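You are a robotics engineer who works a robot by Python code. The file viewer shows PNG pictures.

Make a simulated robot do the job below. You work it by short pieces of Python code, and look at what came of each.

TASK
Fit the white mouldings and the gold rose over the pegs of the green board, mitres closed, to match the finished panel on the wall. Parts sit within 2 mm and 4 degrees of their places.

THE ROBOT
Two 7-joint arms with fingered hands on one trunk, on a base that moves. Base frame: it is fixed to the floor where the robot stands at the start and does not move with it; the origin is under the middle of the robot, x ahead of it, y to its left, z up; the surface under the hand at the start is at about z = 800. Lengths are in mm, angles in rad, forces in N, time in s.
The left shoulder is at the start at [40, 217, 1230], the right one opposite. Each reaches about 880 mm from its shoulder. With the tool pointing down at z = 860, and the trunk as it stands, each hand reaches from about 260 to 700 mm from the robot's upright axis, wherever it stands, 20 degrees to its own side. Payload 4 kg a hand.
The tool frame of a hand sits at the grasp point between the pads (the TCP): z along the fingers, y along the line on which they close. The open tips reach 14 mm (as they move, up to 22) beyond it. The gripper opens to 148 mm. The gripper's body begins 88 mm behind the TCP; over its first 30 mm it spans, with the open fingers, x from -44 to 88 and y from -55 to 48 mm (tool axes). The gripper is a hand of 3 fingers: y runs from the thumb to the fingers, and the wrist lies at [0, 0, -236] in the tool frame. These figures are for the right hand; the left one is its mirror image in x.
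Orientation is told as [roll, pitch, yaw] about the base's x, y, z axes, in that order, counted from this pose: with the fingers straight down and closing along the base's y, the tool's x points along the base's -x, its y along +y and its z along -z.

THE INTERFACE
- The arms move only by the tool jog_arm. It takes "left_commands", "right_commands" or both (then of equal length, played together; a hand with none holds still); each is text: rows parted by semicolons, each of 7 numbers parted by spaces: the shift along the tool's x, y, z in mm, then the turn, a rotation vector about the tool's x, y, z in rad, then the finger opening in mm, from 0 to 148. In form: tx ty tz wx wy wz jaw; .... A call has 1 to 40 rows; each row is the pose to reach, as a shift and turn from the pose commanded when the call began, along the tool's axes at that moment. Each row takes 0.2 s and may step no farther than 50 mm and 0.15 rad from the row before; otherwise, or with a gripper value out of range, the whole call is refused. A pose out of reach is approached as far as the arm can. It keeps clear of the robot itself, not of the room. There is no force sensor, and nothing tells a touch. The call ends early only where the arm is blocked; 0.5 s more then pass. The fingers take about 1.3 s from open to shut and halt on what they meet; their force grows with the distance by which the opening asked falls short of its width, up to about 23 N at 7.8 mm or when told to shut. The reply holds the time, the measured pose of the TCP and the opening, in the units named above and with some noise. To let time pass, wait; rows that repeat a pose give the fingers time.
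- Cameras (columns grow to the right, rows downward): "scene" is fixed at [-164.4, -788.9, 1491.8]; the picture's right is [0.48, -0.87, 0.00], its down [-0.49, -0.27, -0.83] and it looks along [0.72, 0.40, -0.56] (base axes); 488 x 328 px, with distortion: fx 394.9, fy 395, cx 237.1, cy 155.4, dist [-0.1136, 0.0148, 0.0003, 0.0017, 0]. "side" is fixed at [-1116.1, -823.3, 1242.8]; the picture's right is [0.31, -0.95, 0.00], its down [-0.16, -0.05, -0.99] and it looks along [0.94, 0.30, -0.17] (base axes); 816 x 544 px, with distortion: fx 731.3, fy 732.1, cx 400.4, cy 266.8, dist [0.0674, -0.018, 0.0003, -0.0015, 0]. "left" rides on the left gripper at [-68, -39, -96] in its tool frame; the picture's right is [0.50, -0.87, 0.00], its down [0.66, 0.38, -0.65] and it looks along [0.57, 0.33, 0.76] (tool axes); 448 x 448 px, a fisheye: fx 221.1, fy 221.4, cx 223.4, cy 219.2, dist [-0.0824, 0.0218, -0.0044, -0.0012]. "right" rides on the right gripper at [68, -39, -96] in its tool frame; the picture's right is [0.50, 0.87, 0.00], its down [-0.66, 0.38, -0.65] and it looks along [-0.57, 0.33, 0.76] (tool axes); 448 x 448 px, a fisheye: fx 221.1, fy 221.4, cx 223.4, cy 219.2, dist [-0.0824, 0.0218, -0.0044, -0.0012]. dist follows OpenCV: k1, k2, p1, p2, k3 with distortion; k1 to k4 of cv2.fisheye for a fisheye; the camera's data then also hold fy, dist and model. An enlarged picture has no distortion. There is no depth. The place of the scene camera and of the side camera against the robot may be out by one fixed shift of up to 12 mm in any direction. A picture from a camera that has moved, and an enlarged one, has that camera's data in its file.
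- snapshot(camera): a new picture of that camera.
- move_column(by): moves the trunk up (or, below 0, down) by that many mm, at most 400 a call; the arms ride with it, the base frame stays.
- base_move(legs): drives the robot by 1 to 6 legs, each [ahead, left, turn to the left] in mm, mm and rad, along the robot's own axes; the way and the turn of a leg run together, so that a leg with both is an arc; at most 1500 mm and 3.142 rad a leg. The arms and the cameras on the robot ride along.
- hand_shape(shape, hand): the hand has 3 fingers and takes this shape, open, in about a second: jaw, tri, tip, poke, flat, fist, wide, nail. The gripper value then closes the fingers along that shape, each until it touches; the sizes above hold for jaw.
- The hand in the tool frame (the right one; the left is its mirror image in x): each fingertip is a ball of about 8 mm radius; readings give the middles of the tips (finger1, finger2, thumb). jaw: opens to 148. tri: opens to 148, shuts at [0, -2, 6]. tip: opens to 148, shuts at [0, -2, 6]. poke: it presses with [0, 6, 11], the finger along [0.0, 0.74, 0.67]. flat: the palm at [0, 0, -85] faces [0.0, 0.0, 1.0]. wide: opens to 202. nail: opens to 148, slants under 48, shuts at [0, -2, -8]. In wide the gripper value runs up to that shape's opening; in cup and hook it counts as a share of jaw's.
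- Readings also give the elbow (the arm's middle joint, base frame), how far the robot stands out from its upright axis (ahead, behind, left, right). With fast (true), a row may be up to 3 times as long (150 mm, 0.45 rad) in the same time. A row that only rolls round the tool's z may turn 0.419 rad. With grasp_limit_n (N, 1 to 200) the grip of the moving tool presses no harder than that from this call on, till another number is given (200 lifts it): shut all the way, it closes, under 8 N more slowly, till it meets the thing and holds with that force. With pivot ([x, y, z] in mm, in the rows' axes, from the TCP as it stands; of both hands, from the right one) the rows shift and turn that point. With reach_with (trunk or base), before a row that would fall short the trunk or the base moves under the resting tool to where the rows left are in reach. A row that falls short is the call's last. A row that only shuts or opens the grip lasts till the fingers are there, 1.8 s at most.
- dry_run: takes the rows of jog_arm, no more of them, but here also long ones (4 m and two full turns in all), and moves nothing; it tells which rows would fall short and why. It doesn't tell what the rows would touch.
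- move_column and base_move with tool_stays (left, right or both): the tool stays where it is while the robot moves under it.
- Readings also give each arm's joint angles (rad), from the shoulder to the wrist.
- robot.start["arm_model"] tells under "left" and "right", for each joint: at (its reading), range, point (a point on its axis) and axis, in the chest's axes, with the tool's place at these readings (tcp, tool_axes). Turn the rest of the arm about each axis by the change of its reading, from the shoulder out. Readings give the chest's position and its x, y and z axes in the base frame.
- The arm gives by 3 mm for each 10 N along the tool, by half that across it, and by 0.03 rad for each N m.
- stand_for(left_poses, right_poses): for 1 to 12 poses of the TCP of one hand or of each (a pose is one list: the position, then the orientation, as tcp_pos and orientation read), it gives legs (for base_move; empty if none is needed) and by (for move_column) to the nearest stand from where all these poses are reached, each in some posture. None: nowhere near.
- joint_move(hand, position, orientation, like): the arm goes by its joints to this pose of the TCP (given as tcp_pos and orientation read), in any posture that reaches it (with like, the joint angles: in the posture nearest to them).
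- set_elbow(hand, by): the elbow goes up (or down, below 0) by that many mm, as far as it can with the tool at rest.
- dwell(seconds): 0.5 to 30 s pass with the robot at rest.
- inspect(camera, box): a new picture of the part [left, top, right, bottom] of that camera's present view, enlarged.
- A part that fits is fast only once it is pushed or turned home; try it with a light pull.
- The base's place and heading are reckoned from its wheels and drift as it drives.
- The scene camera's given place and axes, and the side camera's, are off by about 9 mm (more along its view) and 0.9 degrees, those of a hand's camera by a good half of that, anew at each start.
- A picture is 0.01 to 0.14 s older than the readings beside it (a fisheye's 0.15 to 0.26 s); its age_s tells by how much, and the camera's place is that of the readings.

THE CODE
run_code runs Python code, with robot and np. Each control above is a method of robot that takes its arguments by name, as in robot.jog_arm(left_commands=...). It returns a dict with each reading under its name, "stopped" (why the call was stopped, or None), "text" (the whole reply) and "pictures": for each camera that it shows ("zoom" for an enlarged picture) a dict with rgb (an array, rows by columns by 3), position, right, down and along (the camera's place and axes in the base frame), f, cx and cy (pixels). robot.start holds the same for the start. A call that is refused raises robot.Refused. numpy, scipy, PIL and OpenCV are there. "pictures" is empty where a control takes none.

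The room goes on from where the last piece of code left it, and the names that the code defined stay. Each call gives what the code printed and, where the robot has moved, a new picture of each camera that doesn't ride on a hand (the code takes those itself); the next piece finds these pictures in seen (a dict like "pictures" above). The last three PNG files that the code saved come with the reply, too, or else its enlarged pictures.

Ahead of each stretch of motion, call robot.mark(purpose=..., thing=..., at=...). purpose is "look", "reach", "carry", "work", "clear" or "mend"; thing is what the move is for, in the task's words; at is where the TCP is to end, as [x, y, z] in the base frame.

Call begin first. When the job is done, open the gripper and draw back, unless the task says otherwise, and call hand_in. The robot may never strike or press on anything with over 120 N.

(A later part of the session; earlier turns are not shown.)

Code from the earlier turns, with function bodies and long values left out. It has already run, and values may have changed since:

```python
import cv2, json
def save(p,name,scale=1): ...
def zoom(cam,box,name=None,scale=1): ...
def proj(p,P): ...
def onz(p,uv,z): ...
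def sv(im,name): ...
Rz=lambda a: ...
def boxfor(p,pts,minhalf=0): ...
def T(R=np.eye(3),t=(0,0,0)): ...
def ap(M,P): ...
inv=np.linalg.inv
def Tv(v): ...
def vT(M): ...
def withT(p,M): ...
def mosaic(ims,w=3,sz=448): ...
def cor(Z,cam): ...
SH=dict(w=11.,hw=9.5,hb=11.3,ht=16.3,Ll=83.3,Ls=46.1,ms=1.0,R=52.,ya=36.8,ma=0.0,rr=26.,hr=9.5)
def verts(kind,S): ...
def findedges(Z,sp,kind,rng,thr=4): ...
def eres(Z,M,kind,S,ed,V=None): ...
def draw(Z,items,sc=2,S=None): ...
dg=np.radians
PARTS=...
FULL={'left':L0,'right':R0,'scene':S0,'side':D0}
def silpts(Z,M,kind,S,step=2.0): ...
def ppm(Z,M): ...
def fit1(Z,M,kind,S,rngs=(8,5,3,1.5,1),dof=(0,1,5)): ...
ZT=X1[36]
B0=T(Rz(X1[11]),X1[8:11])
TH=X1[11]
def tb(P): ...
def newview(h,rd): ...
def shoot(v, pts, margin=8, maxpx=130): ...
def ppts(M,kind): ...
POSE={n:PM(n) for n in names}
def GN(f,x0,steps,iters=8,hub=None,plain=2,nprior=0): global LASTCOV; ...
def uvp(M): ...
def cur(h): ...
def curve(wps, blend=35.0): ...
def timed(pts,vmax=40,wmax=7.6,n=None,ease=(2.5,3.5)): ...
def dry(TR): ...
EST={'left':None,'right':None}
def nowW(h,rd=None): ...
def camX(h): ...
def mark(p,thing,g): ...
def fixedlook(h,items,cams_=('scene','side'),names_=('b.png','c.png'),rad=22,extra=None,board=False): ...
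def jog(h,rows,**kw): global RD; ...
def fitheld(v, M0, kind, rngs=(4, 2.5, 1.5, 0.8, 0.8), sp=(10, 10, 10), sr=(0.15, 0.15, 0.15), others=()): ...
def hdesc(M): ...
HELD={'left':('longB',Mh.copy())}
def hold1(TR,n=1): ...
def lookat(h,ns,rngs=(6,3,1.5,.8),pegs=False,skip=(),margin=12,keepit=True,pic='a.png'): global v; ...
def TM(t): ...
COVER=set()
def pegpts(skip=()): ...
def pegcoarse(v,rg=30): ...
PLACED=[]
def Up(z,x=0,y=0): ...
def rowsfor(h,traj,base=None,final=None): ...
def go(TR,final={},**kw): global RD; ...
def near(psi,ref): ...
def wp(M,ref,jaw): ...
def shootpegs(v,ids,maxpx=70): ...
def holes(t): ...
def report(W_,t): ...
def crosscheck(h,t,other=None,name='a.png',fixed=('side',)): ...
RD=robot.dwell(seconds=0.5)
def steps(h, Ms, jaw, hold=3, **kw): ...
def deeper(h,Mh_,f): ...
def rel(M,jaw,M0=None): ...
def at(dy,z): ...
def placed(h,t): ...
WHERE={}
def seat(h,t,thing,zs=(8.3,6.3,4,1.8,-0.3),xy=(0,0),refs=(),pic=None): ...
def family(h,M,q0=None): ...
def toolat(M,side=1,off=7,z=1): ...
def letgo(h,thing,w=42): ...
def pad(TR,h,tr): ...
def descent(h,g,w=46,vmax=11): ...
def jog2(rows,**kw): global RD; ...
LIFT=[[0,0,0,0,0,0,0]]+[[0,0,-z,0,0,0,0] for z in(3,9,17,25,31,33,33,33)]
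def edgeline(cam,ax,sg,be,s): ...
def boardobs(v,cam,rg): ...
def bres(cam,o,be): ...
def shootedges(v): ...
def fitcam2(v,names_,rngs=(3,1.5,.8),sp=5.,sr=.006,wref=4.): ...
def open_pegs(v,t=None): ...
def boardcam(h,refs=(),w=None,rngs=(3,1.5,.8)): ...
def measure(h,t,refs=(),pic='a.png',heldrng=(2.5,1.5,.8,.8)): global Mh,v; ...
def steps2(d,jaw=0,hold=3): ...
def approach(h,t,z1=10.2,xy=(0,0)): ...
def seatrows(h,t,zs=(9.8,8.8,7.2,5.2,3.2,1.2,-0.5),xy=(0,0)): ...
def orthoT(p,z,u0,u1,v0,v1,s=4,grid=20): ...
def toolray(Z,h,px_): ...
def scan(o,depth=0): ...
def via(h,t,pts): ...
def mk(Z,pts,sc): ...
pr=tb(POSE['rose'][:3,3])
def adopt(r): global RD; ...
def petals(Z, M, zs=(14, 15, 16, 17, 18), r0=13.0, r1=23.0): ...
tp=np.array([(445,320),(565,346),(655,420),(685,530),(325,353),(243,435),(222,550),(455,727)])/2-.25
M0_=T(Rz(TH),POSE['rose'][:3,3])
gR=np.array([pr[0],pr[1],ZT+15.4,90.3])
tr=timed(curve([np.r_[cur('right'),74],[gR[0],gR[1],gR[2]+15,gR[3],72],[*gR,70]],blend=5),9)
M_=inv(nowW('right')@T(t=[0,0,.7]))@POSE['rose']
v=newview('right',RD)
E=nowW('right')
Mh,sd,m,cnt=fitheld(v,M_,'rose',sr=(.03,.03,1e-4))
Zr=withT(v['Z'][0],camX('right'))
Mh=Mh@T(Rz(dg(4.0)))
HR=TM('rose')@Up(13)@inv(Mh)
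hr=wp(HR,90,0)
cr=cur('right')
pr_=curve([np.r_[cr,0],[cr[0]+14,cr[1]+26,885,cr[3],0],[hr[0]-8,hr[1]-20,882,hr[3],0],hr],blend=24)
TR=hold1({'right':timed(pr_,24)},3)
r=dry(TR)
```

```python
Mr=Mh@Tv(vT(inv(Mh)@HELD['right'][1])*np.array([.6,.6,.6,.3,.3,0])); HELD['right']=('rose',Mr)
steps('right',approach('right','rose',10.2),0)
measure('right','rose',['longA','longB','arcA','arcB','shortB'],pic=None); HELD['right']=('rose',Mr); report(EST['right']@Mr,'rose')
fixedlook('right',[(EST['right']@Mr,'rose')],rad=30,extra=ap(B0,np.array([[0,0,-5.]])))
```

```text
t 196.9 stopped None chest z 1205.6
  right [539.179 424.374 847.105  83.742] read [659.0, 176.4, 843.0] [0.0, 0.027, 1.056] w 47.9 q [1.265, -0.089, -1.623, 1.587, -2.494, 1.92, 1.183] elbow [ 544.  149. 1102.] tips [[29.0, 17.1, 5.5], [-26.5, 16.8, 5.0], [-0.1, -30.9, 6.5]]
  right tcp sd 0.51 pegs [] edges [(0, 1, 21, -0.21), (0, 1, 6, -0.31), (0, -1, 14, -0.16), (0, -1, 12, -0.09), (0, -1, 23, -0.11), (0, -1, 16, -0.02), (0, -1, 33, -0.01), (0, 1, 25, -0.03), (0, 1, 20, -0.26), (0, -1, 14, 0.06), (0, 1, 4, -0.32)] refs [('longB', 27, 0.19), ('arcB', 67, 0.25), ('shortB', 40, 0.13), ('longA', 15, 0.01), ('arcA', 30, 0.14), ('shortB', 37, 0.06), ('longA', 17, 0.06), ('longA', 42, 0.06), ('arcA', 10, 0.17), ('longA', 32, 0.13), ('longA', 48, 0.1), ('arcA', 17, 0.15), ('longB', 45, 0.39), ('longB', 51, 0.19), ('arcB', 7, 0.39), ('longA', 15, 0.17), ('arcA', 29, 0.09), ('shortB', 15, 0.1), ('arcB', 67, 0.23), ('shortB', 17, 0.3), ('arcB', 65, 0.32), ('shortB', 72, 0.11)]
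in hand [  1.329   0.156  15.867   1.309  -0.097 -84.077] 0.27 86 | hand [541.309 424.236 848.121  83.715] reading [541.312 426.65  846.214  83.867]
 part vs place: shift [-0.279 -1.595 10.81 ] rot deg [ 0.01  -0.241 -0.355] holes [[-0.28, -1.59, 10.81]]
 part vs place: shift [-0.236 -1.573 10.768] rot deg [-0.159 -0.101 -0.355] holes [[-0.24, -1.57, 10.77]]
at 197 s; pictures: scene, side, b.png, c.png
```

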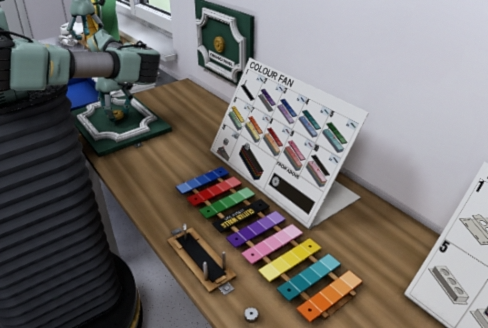

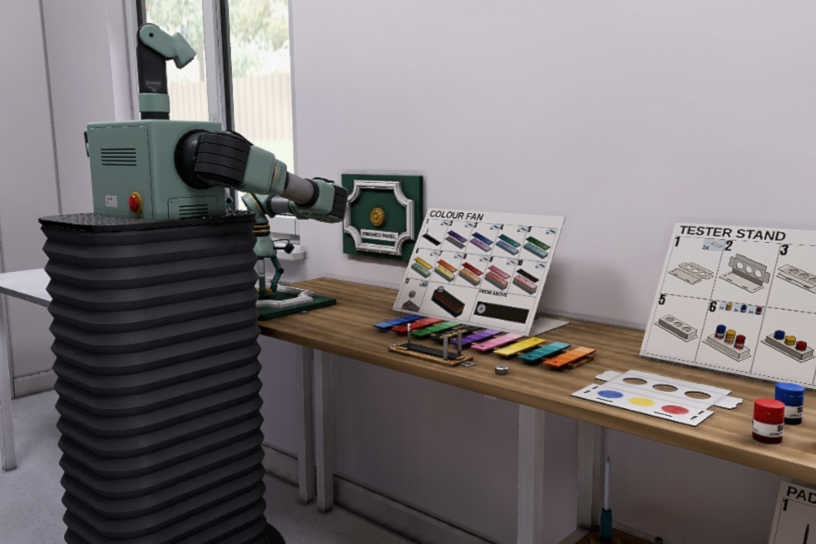

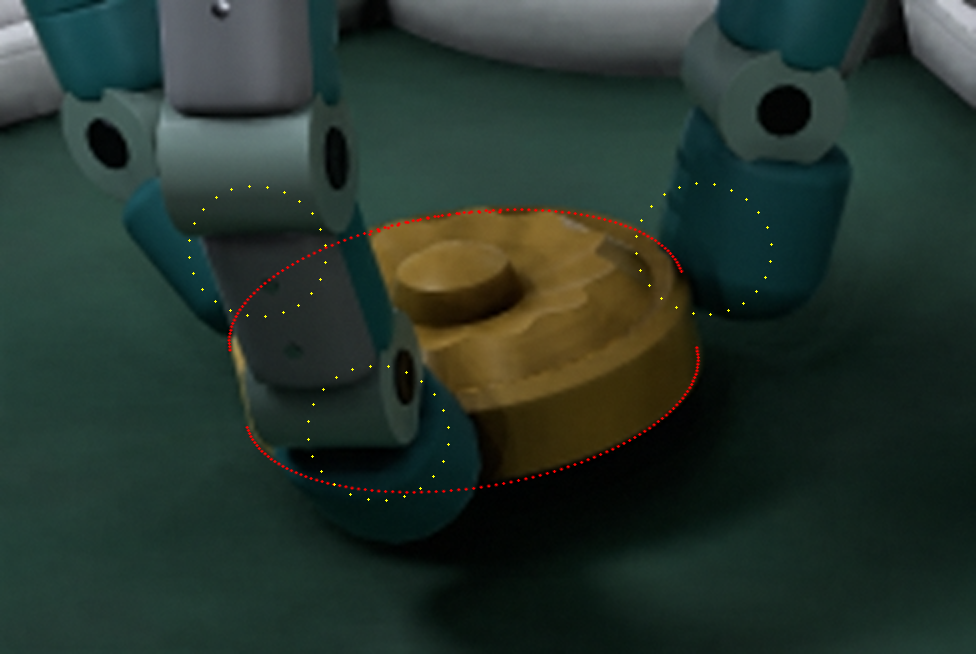

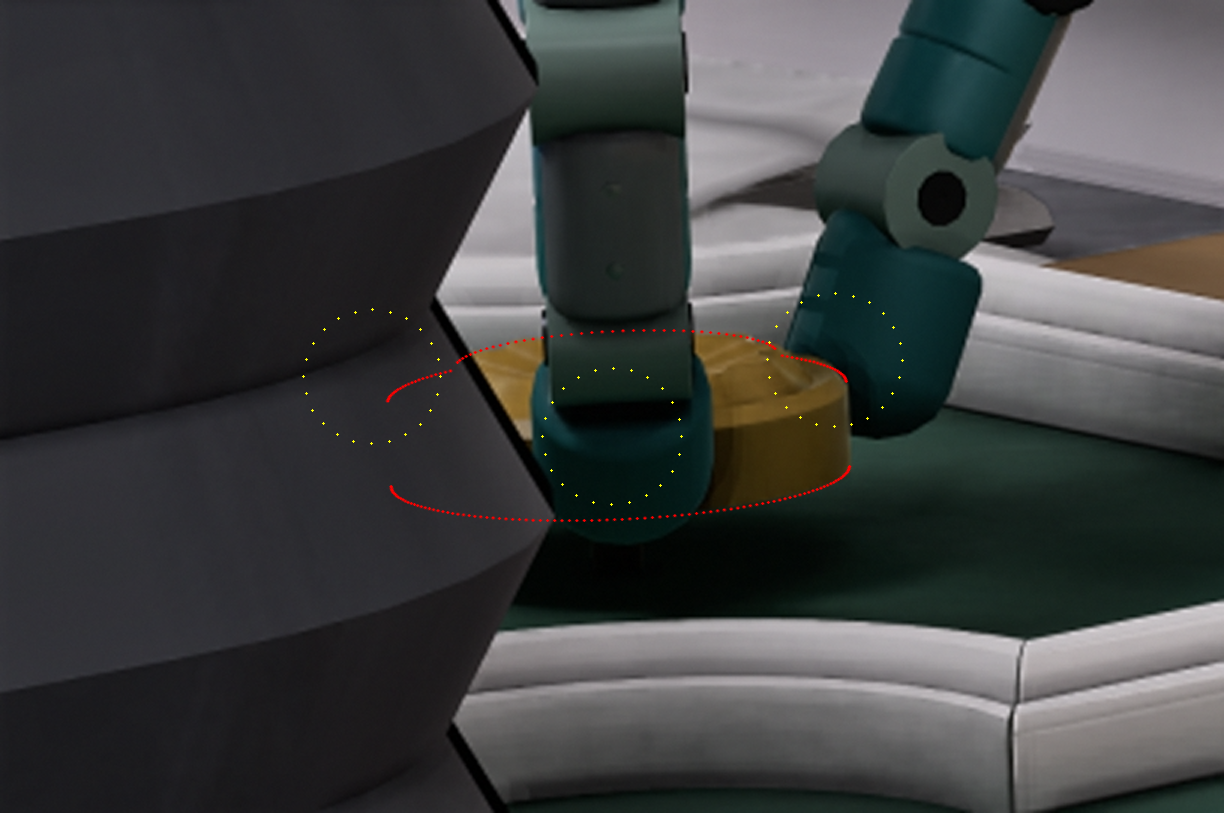

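```python
mark('work','gold rose',uvp(TM('rose')@inv(Mr)))
steps('right',seatrows('right','rose',(10.0,8.8,7.2,5.2,3.2,1.2,-0.5)),0)
measure('right','rose',['longA','longB','arcA','arcB','shortB'],pic=None); print(petals(withT(v['Z'][0],v['cam']),TM('rose')@Up(0,*vT(inv(TM('rose'))@EST['right']@HELD['right'][1])[:2])))
fixedlook('right',[(TM('rose'),'rose')],rad=30,extra=ap(B0,np.array([[0,0,-5.]])))
```

```text
t 199.1 stopped None chest z 1205.7
  right [542.694 425.717 839.334  84.345] read [660.8, 177.2, 834.2] [0.002, 0.026, 1.067] w 47.7 q [1.248, -0.094, -1.635, 1.562, -2.498, 1.899, 1.173] elbow [ 543.  152. 1094.] tips [[29.0, 17.1, 5.5], [-26.5, 16.8, 5.0], [-0.1, -30.9, 6.5]]
  right tcp sd 0.46 pegs [] edges [(0, 1, 25, -0.02), (0, 1, 10, 0.03), (0, -1, 7, 0.13), (0, -1, 11, -0.1), (0, -1, 22, -0.11), (0, -1, 19, 0.08), (0, 1, 22, -0.13), (0, 1, 25, -0.03), (0, -1, 14, -0.04), (0, 1, 9, 0.01)] refs [('longB', 35, 0.2), ('longB', 14, 0.54), ('arcB', 52, 0.26), ('shortB', 32, 0.18), ('longA', 23, 0.18), ('arcA', 34, 0.34), ('shortB', 49, 0.09), ('longA', 20, 0.13), ('longA', 43, 0.11), ('arcA', 8, 0.44), ('longA', 58, 0.13), ('longA', 78, 0.11), ('arcA', 17, 0.46), ('longB', 49, 0.48), ('longB', 55, 0.29), ('arcB', 6, 0.65), ('longA', 25, 0.12), ('arcA', 32, 0.35), ('shortB', 10, 0.15), ('longB', 12, 0.55), ('arcB', 55, 0.27), ('shortB', 18, 0.29), ('arcB', 53, 0.28), ('shortB', 74, 0.17)]
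in hand [  1.457   0.542  15.995   1.04    0.014 -84.074] 0.28 77 | hand [542.097 426.338 837.584  84.335] reading [542.647 428.098 837.414  84.497]
 part vs place: shift [0.062 0.363 0.155] rot deg [-0.432  0.118  0.26 ] holes [[0.06, 0.36, 0.16]]
(np.float32(5.614451), 15, np.float64(18.0), 1.2, np.float64(1.0))
at 199 s; pictures: scene, side, b.png, c.png
```

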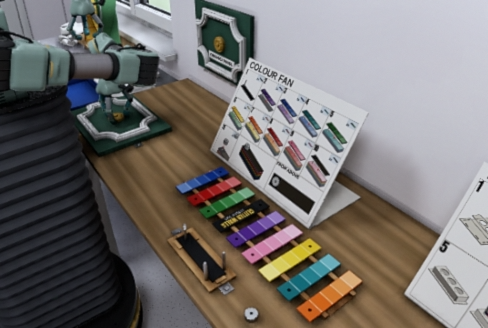

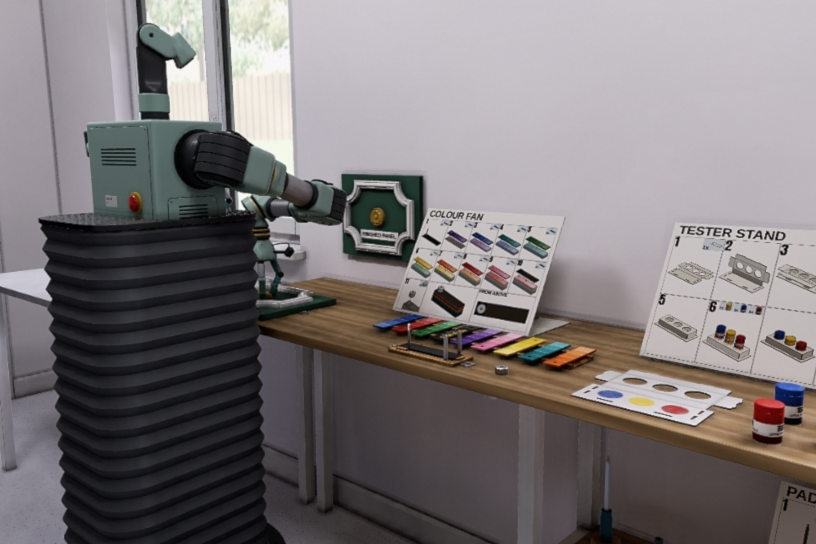

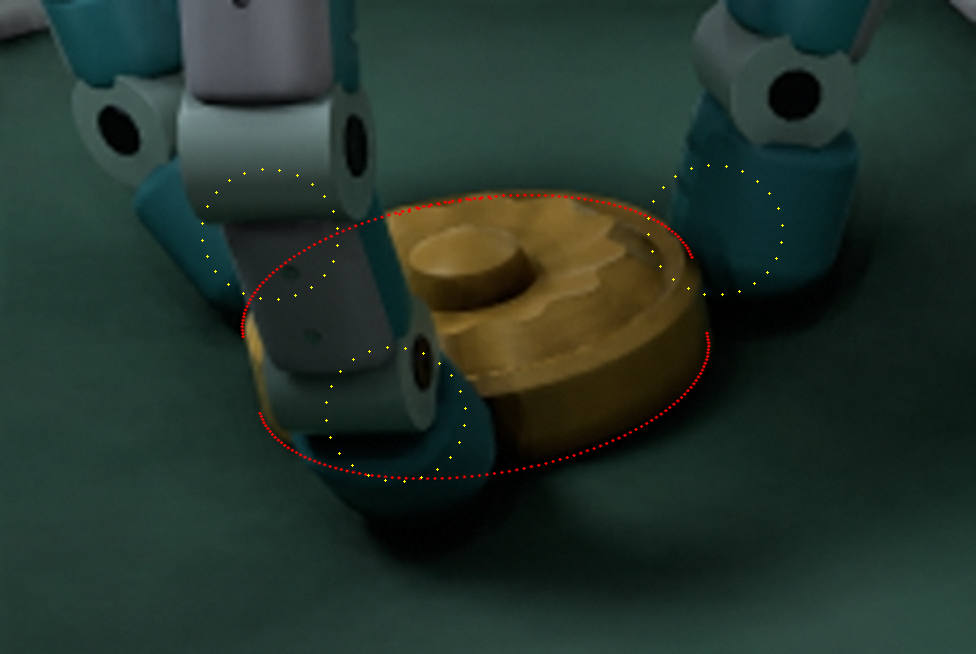

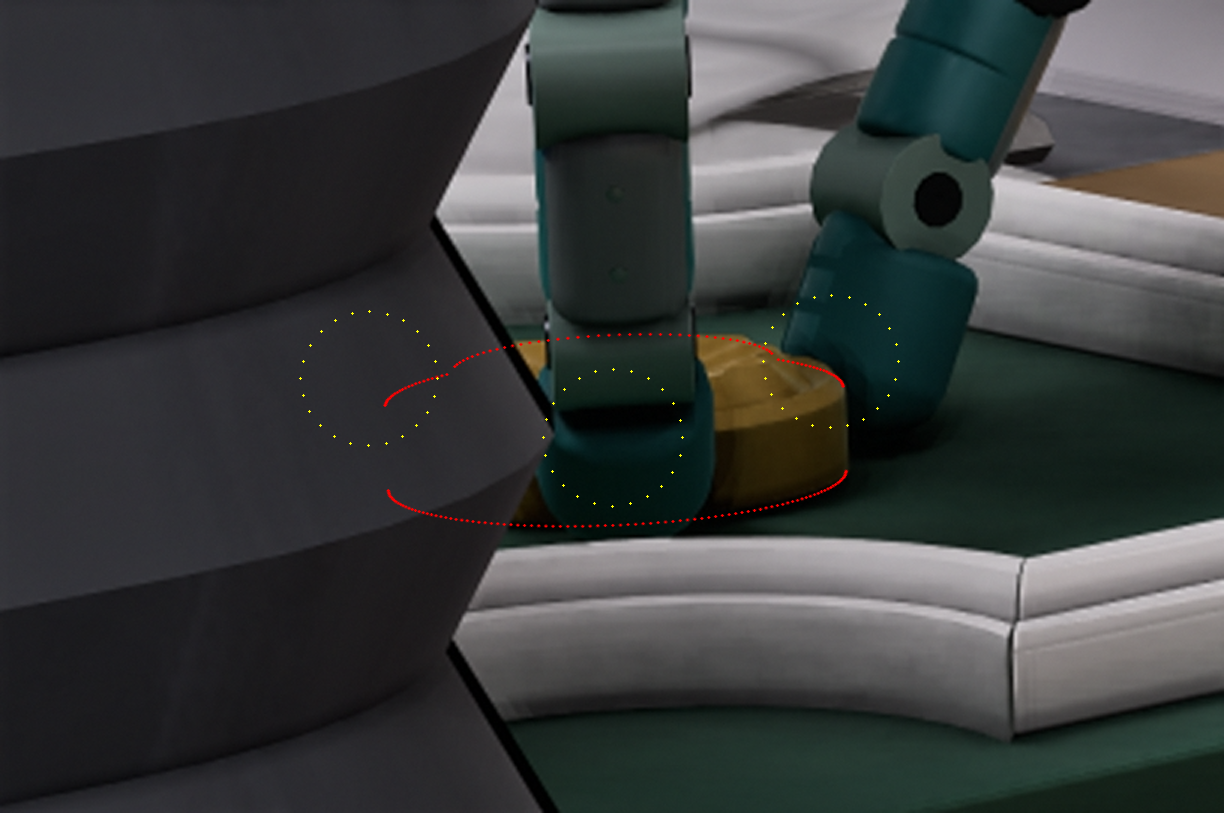

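```python
placed('right','rose'); mark('clear','gold rose',[545,285,1010])
jog('right',[[0,0,-0.6,0,0,0,72]]); cr=cur('right')
pr_=curve([np.r_[cr,72],[cr[0],cr[1],915,cr[3],80],[545,285,1010,cr[3],148]],blend=40)
TR=hold1({'right':timed(pr_,26)},2); print(np.round(TR['right']).tolist()); r=dry(TR)
if 'every row is in reach' in r['text']:
    go(TR)
    w=newview('right',RD); w['cam']=nowW('right')@camX('right'); sv(cv2.resize(w['full']['rgb'],None,fx=2,fy=2,interpolation=cv2.INTER_CUBIC),'a.png')
    p=cor(FULL['scene'],'scene'); Zs=cor(zoom('scene',boxfor(p,ap(B0,np.array([[a*130,b*167,z] for a in(-1,1) for b in(-1,1) for z in(-18,16)])),3)),'scene'); save(Zs,'b.png',2)
```

```text
t 200.4 stopped None chest z 1205.7
  right [542.373 426.457 837.684  84.335] read [661.1, 177.2, 834.3] [0.002, 0.026, 1.067] w 73.6 q [1.248, -0.094, -1.635, 1.562, -2.499, 1.899, 1.173] elbow [ 543.  152. 1094.] tips [[38.0, 21.5, 6.1], [-42.1, 24.2, 5.3], [-0.4, -43.6, 6.2]]
[[542.0, 426.0, 843.0, 84.0, 72.0], [542.0, 426.0, 857.0, 84.0, 74.0], [542.0, 426.0, 880.0, 84.0, 76.0], [542.0, 422.0, 904.0, 84.0, 81.0], [543.0, 409.0, 924.0, 84.0, 88.0], [543.0, 390.0, 939.0, 84.0, 97.0], [543.0, 370.0, 953.0, 84.0, 107.0], [544.0, 350.0, 966.0, 84.0, 117.0], [544.0, 330.0, 980.0, 84.0, 126.0], [545.0, 311.0, 993.0, 84.0, 136.0], [545.0, 296.0, 1002.0, 84.0, 142.0], [545.0, 288.0, 1008.0, 84.0, 147.0], [545.0, 285.0, 1010.0, 84.0, 148.0], [545.0, 285.0, 1010.0, 84.0, 148.0], [545.0, 285.0, 1010.0, 84.0, 148.0]]
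15 rows: every row is in reach
right fingertips at the last pose, as now bent (base frame): [[570.0, 24.0, 999.0], [607.0, 95.0, 1000.0], [646.0, 25.0, 999.0]]
t 203.4 stopped None chest z 1206.1
  right [ 544.856  286.293 1008.797   84.167] read [608.6, 47.2, 1005.4] [0.004, 0.0, 1.064] w 148.1 q [1.557, 0.302, -1.428, 2.037, -2.239, 2.101, 1.129] elbow [ 562.   10. 1210.] tips [[71.2, 40.9, 6.4], [-70.8, 40.9, 6.0], [0.0, -81.6, 5.4]]
  miss right [-0.144  1.293 -1.203 -0.168]
at 203 s; pictures: scene, side, a.png, b.png
```

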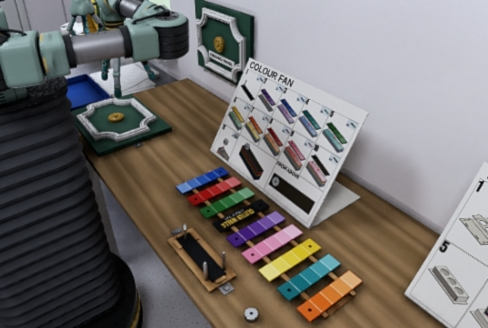

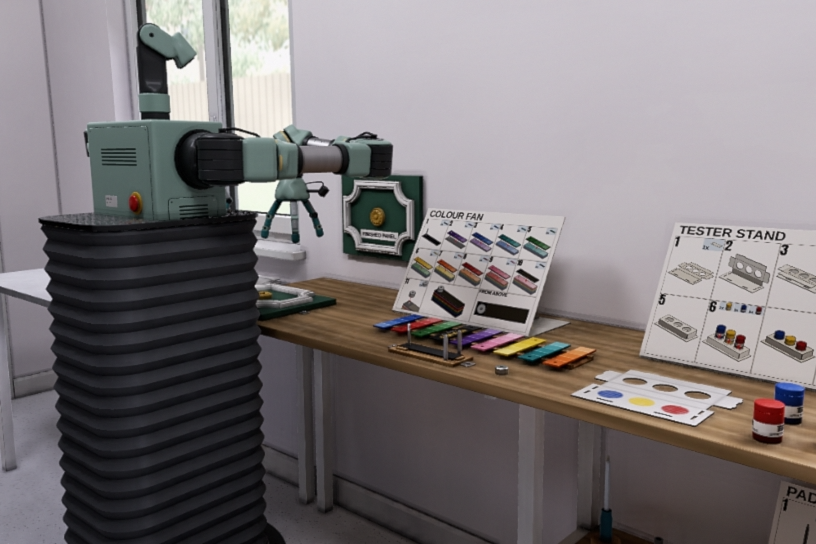

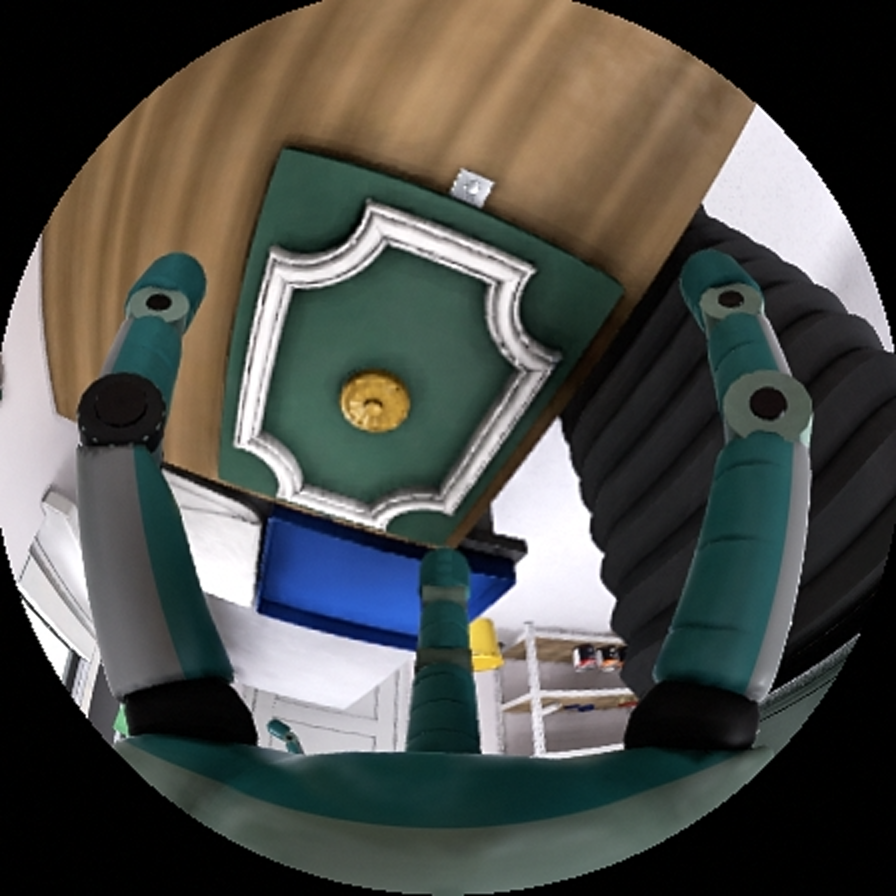

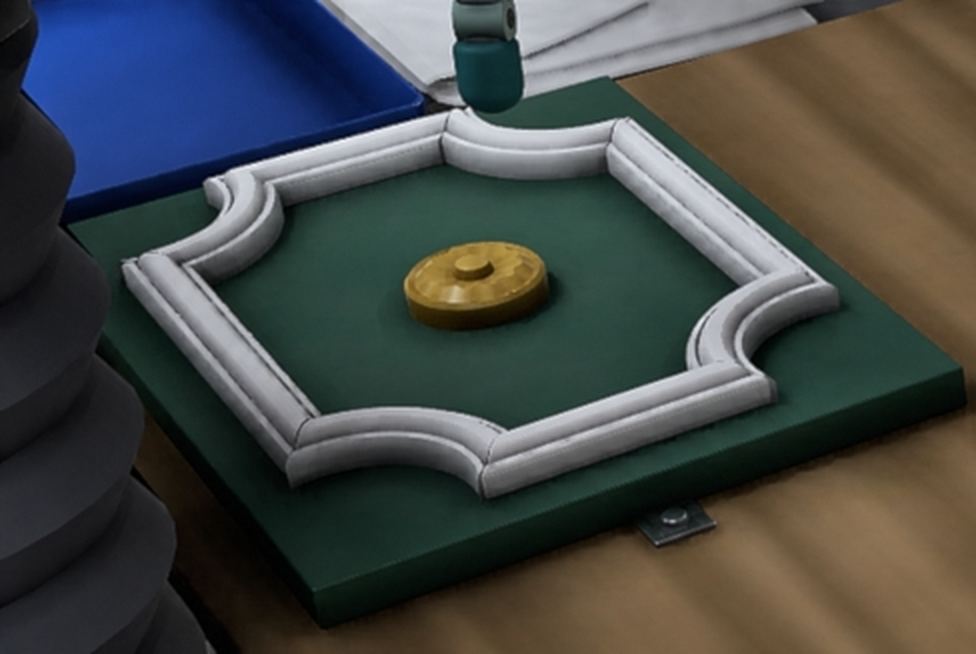

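```python
w=boardcam('right',PLACED)
views=[withT(Z,w['cam']) for Z in w['Z']]; p=cor(FULL['scene'],'scene')
for k in PLACED:
    kind=PARTS[k][0]; t=WHERE[k]; pts=ppts(POSE[k],kind)
    Zh=withT(shoot(dict(w,Z=[]),pts,6,400)[0],w['cam']); Zc=cor(zoom('scene',boxfor(p,pts,5)),'scene')
    out=[]
    for Z in(Zh,Zc):
        M_,ed=fit1(Z,POSE[k],kind,SH,rngs=(2,1.5,1)); out.append(np.round(vT(inv(TM(t))@M_)[[0,1,5]]*[1,1,57.3],2).tolist())
    # both views together, with height and tilt free
    M_=POSE[k].copy()
    for rg in(1.5,1,1):
        eds=[(Z,findedges(Z,silpts(Z,M_,kind,SH),kind,max(2,rg*ppm(Z,M_)))) for Z in(Zh,Zc)]; V=verts(kind,SH)
        x,_,r=GN(lambda x:np.concatenate([eres(Z,M_@Tv(x),kind,SH,ed,V)/.6 for Z,ed in eds]+[x[:3]/10,x[3:]/np.array([.1,.1,.1 if kind!='rose' else 1e-4])]),np.zeros(6),np.array([.05]*3+[1e-3]*3),iters=4,hub=1,plain=0); M_=M_@Tv(x)
    print(t.ljust(9),'hand',out[0],'scene',out[1],'both',np.round(vT(inv(TM(t))@M_)*[1,1,1,57.3,57.3,57.3],1))
Zr=withT(shoot(dict(w,Z=[]),ppts(POSE['rose'],'rose'),5,400)[0],w['cam']); print(petals(Zr,POSE['rose']),np.degrees(vT(inv(TM('rose'))@POSE['rose'])[5]))
ims=[]
for a,b in((98.07,83.2),(46.07,135.2)):
    for sa in(1,-1):
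        for sb in(1,-1):
            c=np.array([a*sa,b*sb,8.]); ims.append(shoot(dict(w,Z=[]),ap(B0,c+np.array([[x,y,0] for x in(-20,20) for y in(-20,20)])),3,400)[0]['rgb'])
sv(mosaic(ims+[Zr['rgb']],3,448),'a.png')
Zall=withT(shoot(dict(w,Z=[]),ap(B0,np.array([[a*130,b*167,0] for a in(-1,1) for b in(-1,1)])),4,448)[0],w['cam'])
sv(orthoT(Zall,821.5+11,405,680,250,600,3,0) if False else cv2.resize(Zall['rgb'],None,fx=2,fy=2,interpolation=cv2.INTER_CUBIC),'b.png')
S=robot.snapshot(camera='scene')['pictures']['scene']; S_0=robot.start['pictures']['scene']
sv(np.vstack([cv2.resize(S_0['rgb'],None,fx=2,fy=2),cv2.resize(S['rgb'],None,fx=2,fy=2)]),'c.png')
```

```text
right tcp sd 0.41 pegs [] edges [(0, 1, 41, -0.32), (1, 1, 47, 0.15), (0, -1, 17, -0.17), (0, -1, 65, -0.21), (1, 1, 10, 0.28), (0, 1, 59, -0.19), (0, 1, 29, -0.26), (0, 1, 22, -0.08), (1, 1, 27, -0.12), (0, -1, 13, -0.05), (1, 1, 38, 0.03), (0, -1, 14, -0.21), (1, 1, 22, 0.27), (0, -1, 59, -0.21)] refs [('longB', 71, 0.18), ('arcD', 83, 0.09), ('arcB', 73, 0.1), ('shortB', 127, 0.13), ('arcA', 45, 0.19), ('arcC', 8, 0.49), ('arcC', 30, 0.13), ('arcA', 33, 0.19), ('longA', 114, 0.05), ('rose', 27, 0.27), ('longB', 169, 0.28), ('arcD', 81, 0.16), ('arcB', 45, 0.08), ('rose', 37, 0.11), ('longB', 38, 0.44), ('arcD', 97, 0.25), ('shortA', 18, 0.27), ('longB', 33, 0.9), ('arcB', 103, 0.1), ('shortB', 30, 0.41), ('arcC', 94, 0.43), ('shortA', 37, 0.51), ('longA', 18, 0.22), ('arcB', 76, 0.14), ('shortB', 102, 0.15), ('arcA', 30, 0.52), ('arcD', 39, 0.31), ('arcC', 51, 0.52), ('shortA', 103, 0.28), ('shortB', 27, 0.12), ('arcA', 74, 0.4), ('longA', 38, 0.17), ('arcC', 37, 0.19), ('arcA', 30, 0.27), ('longA', 101, 0.04), ('rose', 18, 0.19), ('rose', 85, 0.37)]
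longFar   hand [0.33, -0.61, -0.03] scene [0.4, 1.38, -0.09] both [ 0.2  1.4  0.1  0.1  1.9 -0. ]
arcFR     hand [-0.57, -0.13, -0.0] scene [-0.13, -0.74, 0.12] both [-0.6  0.1 -0.6 -0.1 -0.7 -0.1]
arcFL     hand [0.15, -0.03, 0.1] scene [-0.55, -1.29, 0.41] both [ 0.7 -0.  -0.6  0.4 -1.   0.5]
arcNR     hand [0.33, 0.83, -0.64] scene [0.59, 1.5, -0.98] both [ 0.3  0.8 -0.1  0.2 -0.  -0.6]
shortL    hand [-0.34, 1.18, -0.5] scene [-0.93, 1.58, -0.54] both [ 1.2  1.2 -1.2  0.5  1.9  0.2]
shortR    hand [0.13, -0.21, 0.59] scene [0.15, 0.14, 0.36] both [ 0.2 -0.  -0.6 -0.1 -3.6  0.6]
arcNL     hand [-0.47, 0.27, -1.01] scene [-0.92, -0.19, -0.39] both [-0.6 -0.5 -0.1 -0.   0.1 -0.2]
longNear  hand [-0.64, 1.28, 0.01] scene [-0.51, 0.3, -0.0] both [-1.   0.4 -0.   0.   6.2  0. ]
rose      hand [0.38, -0.27, 0.26] scene [0.25, -0.79, 0.26] both [ 0.4 -0.2 -0.1  0.3 -0.9  0.3]
(np.float32(5.004671), 14, np.float64(18.25), 1.2, np.float64(1.0)) 0.25962782932372824
at 203 s; pictures: a.png, b.png, c.png
```

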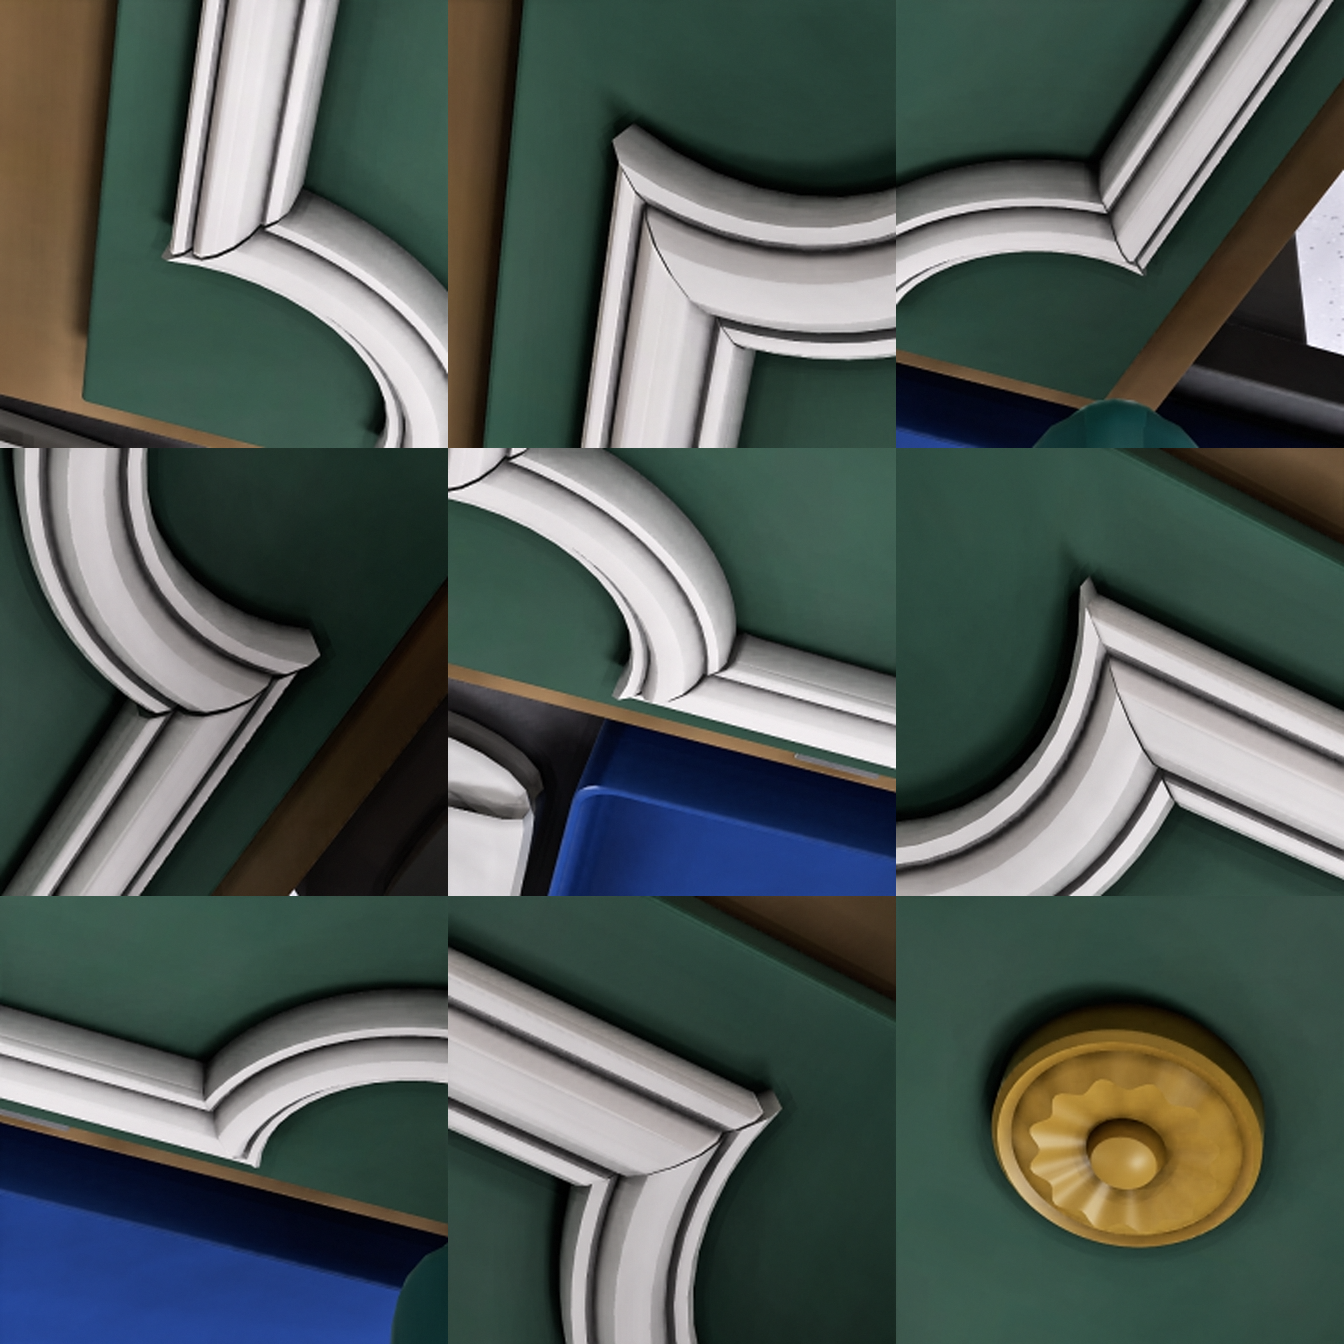

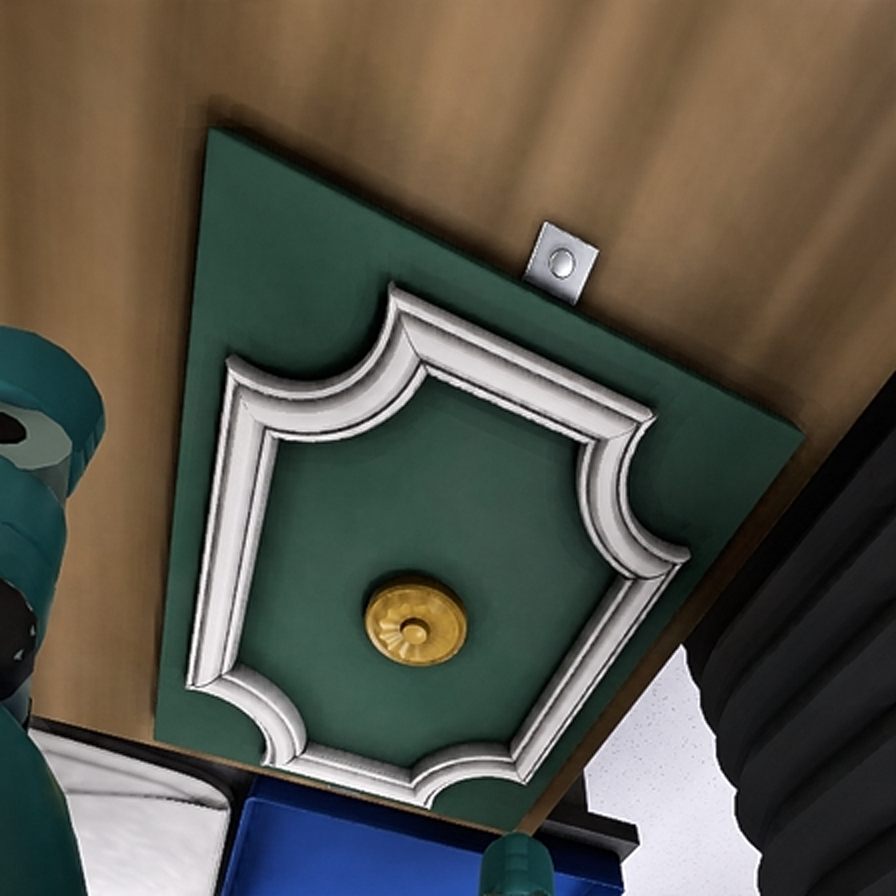

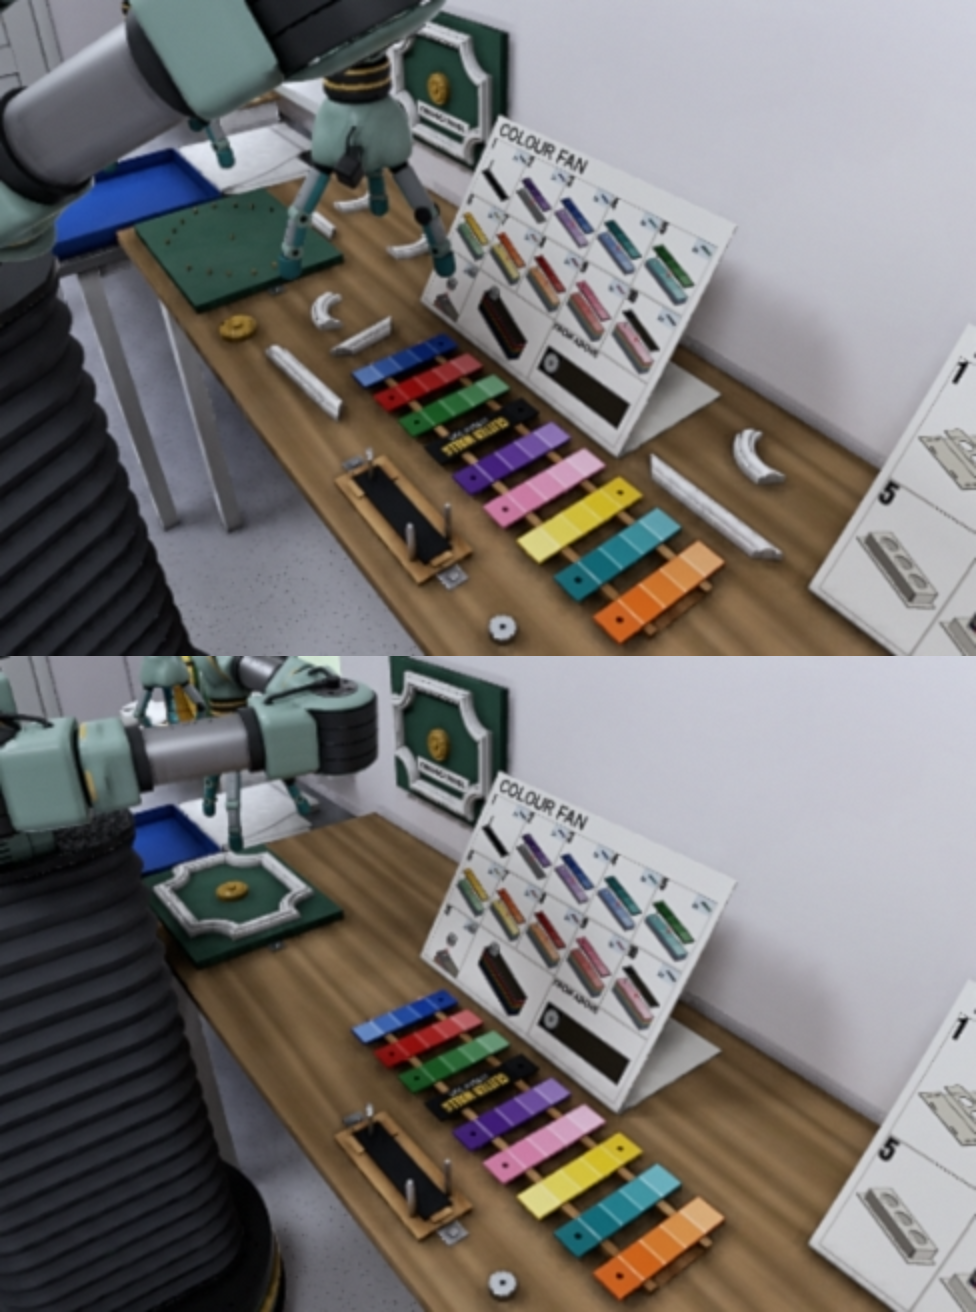

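```python
ims=[]; p=cor(FULL['scene'],'scene')
for c in((-98.07,-83.2),(-98.07,83.2),(-46.07,-135.2),(46.07,-135.2)):
    pts=ap(B0,np.array([c[0],c[1],8.])+np.array([[x,y,z] for x in(-17,17) for y in(-17,17) for z in(-9,9)]))
    Z=cor(zoom('scene',boxfor(p,pts,2)),'scene'); ims.append(cv2.resize(Z['rgb'],None,fx=2,fy=2,interpolation=cv2.INTER_CUBIC))
sv(mosaic(ims,2,900),'a.png')
p=cor(FULL['side'],'side'); Z=cor(zoom('side',boxfor(p,np.vstack([ppts(POSE[k],PARTS[k][0]) for k in('arcC','shortA','arcD')]),4)),'side'); save(Z,'b.png',2)
pts=ppts(POSE['longA'],'long'); Zh=withT(shoot(dict(w,Z=[]),pts,6,400)[0],w['cam']); Zc=cor(zoom('scene',boxfor(cor(FULL['scene'],'scene'),pts,5)),'scene')
sv(mosaic([draw(Zq,[(POSE['longA'],'long')],2) for Zq in(Zh,Zc)],2,900),'c.png')
```

```text
at 203 s; pictures: a.png, b.png, c.png
```

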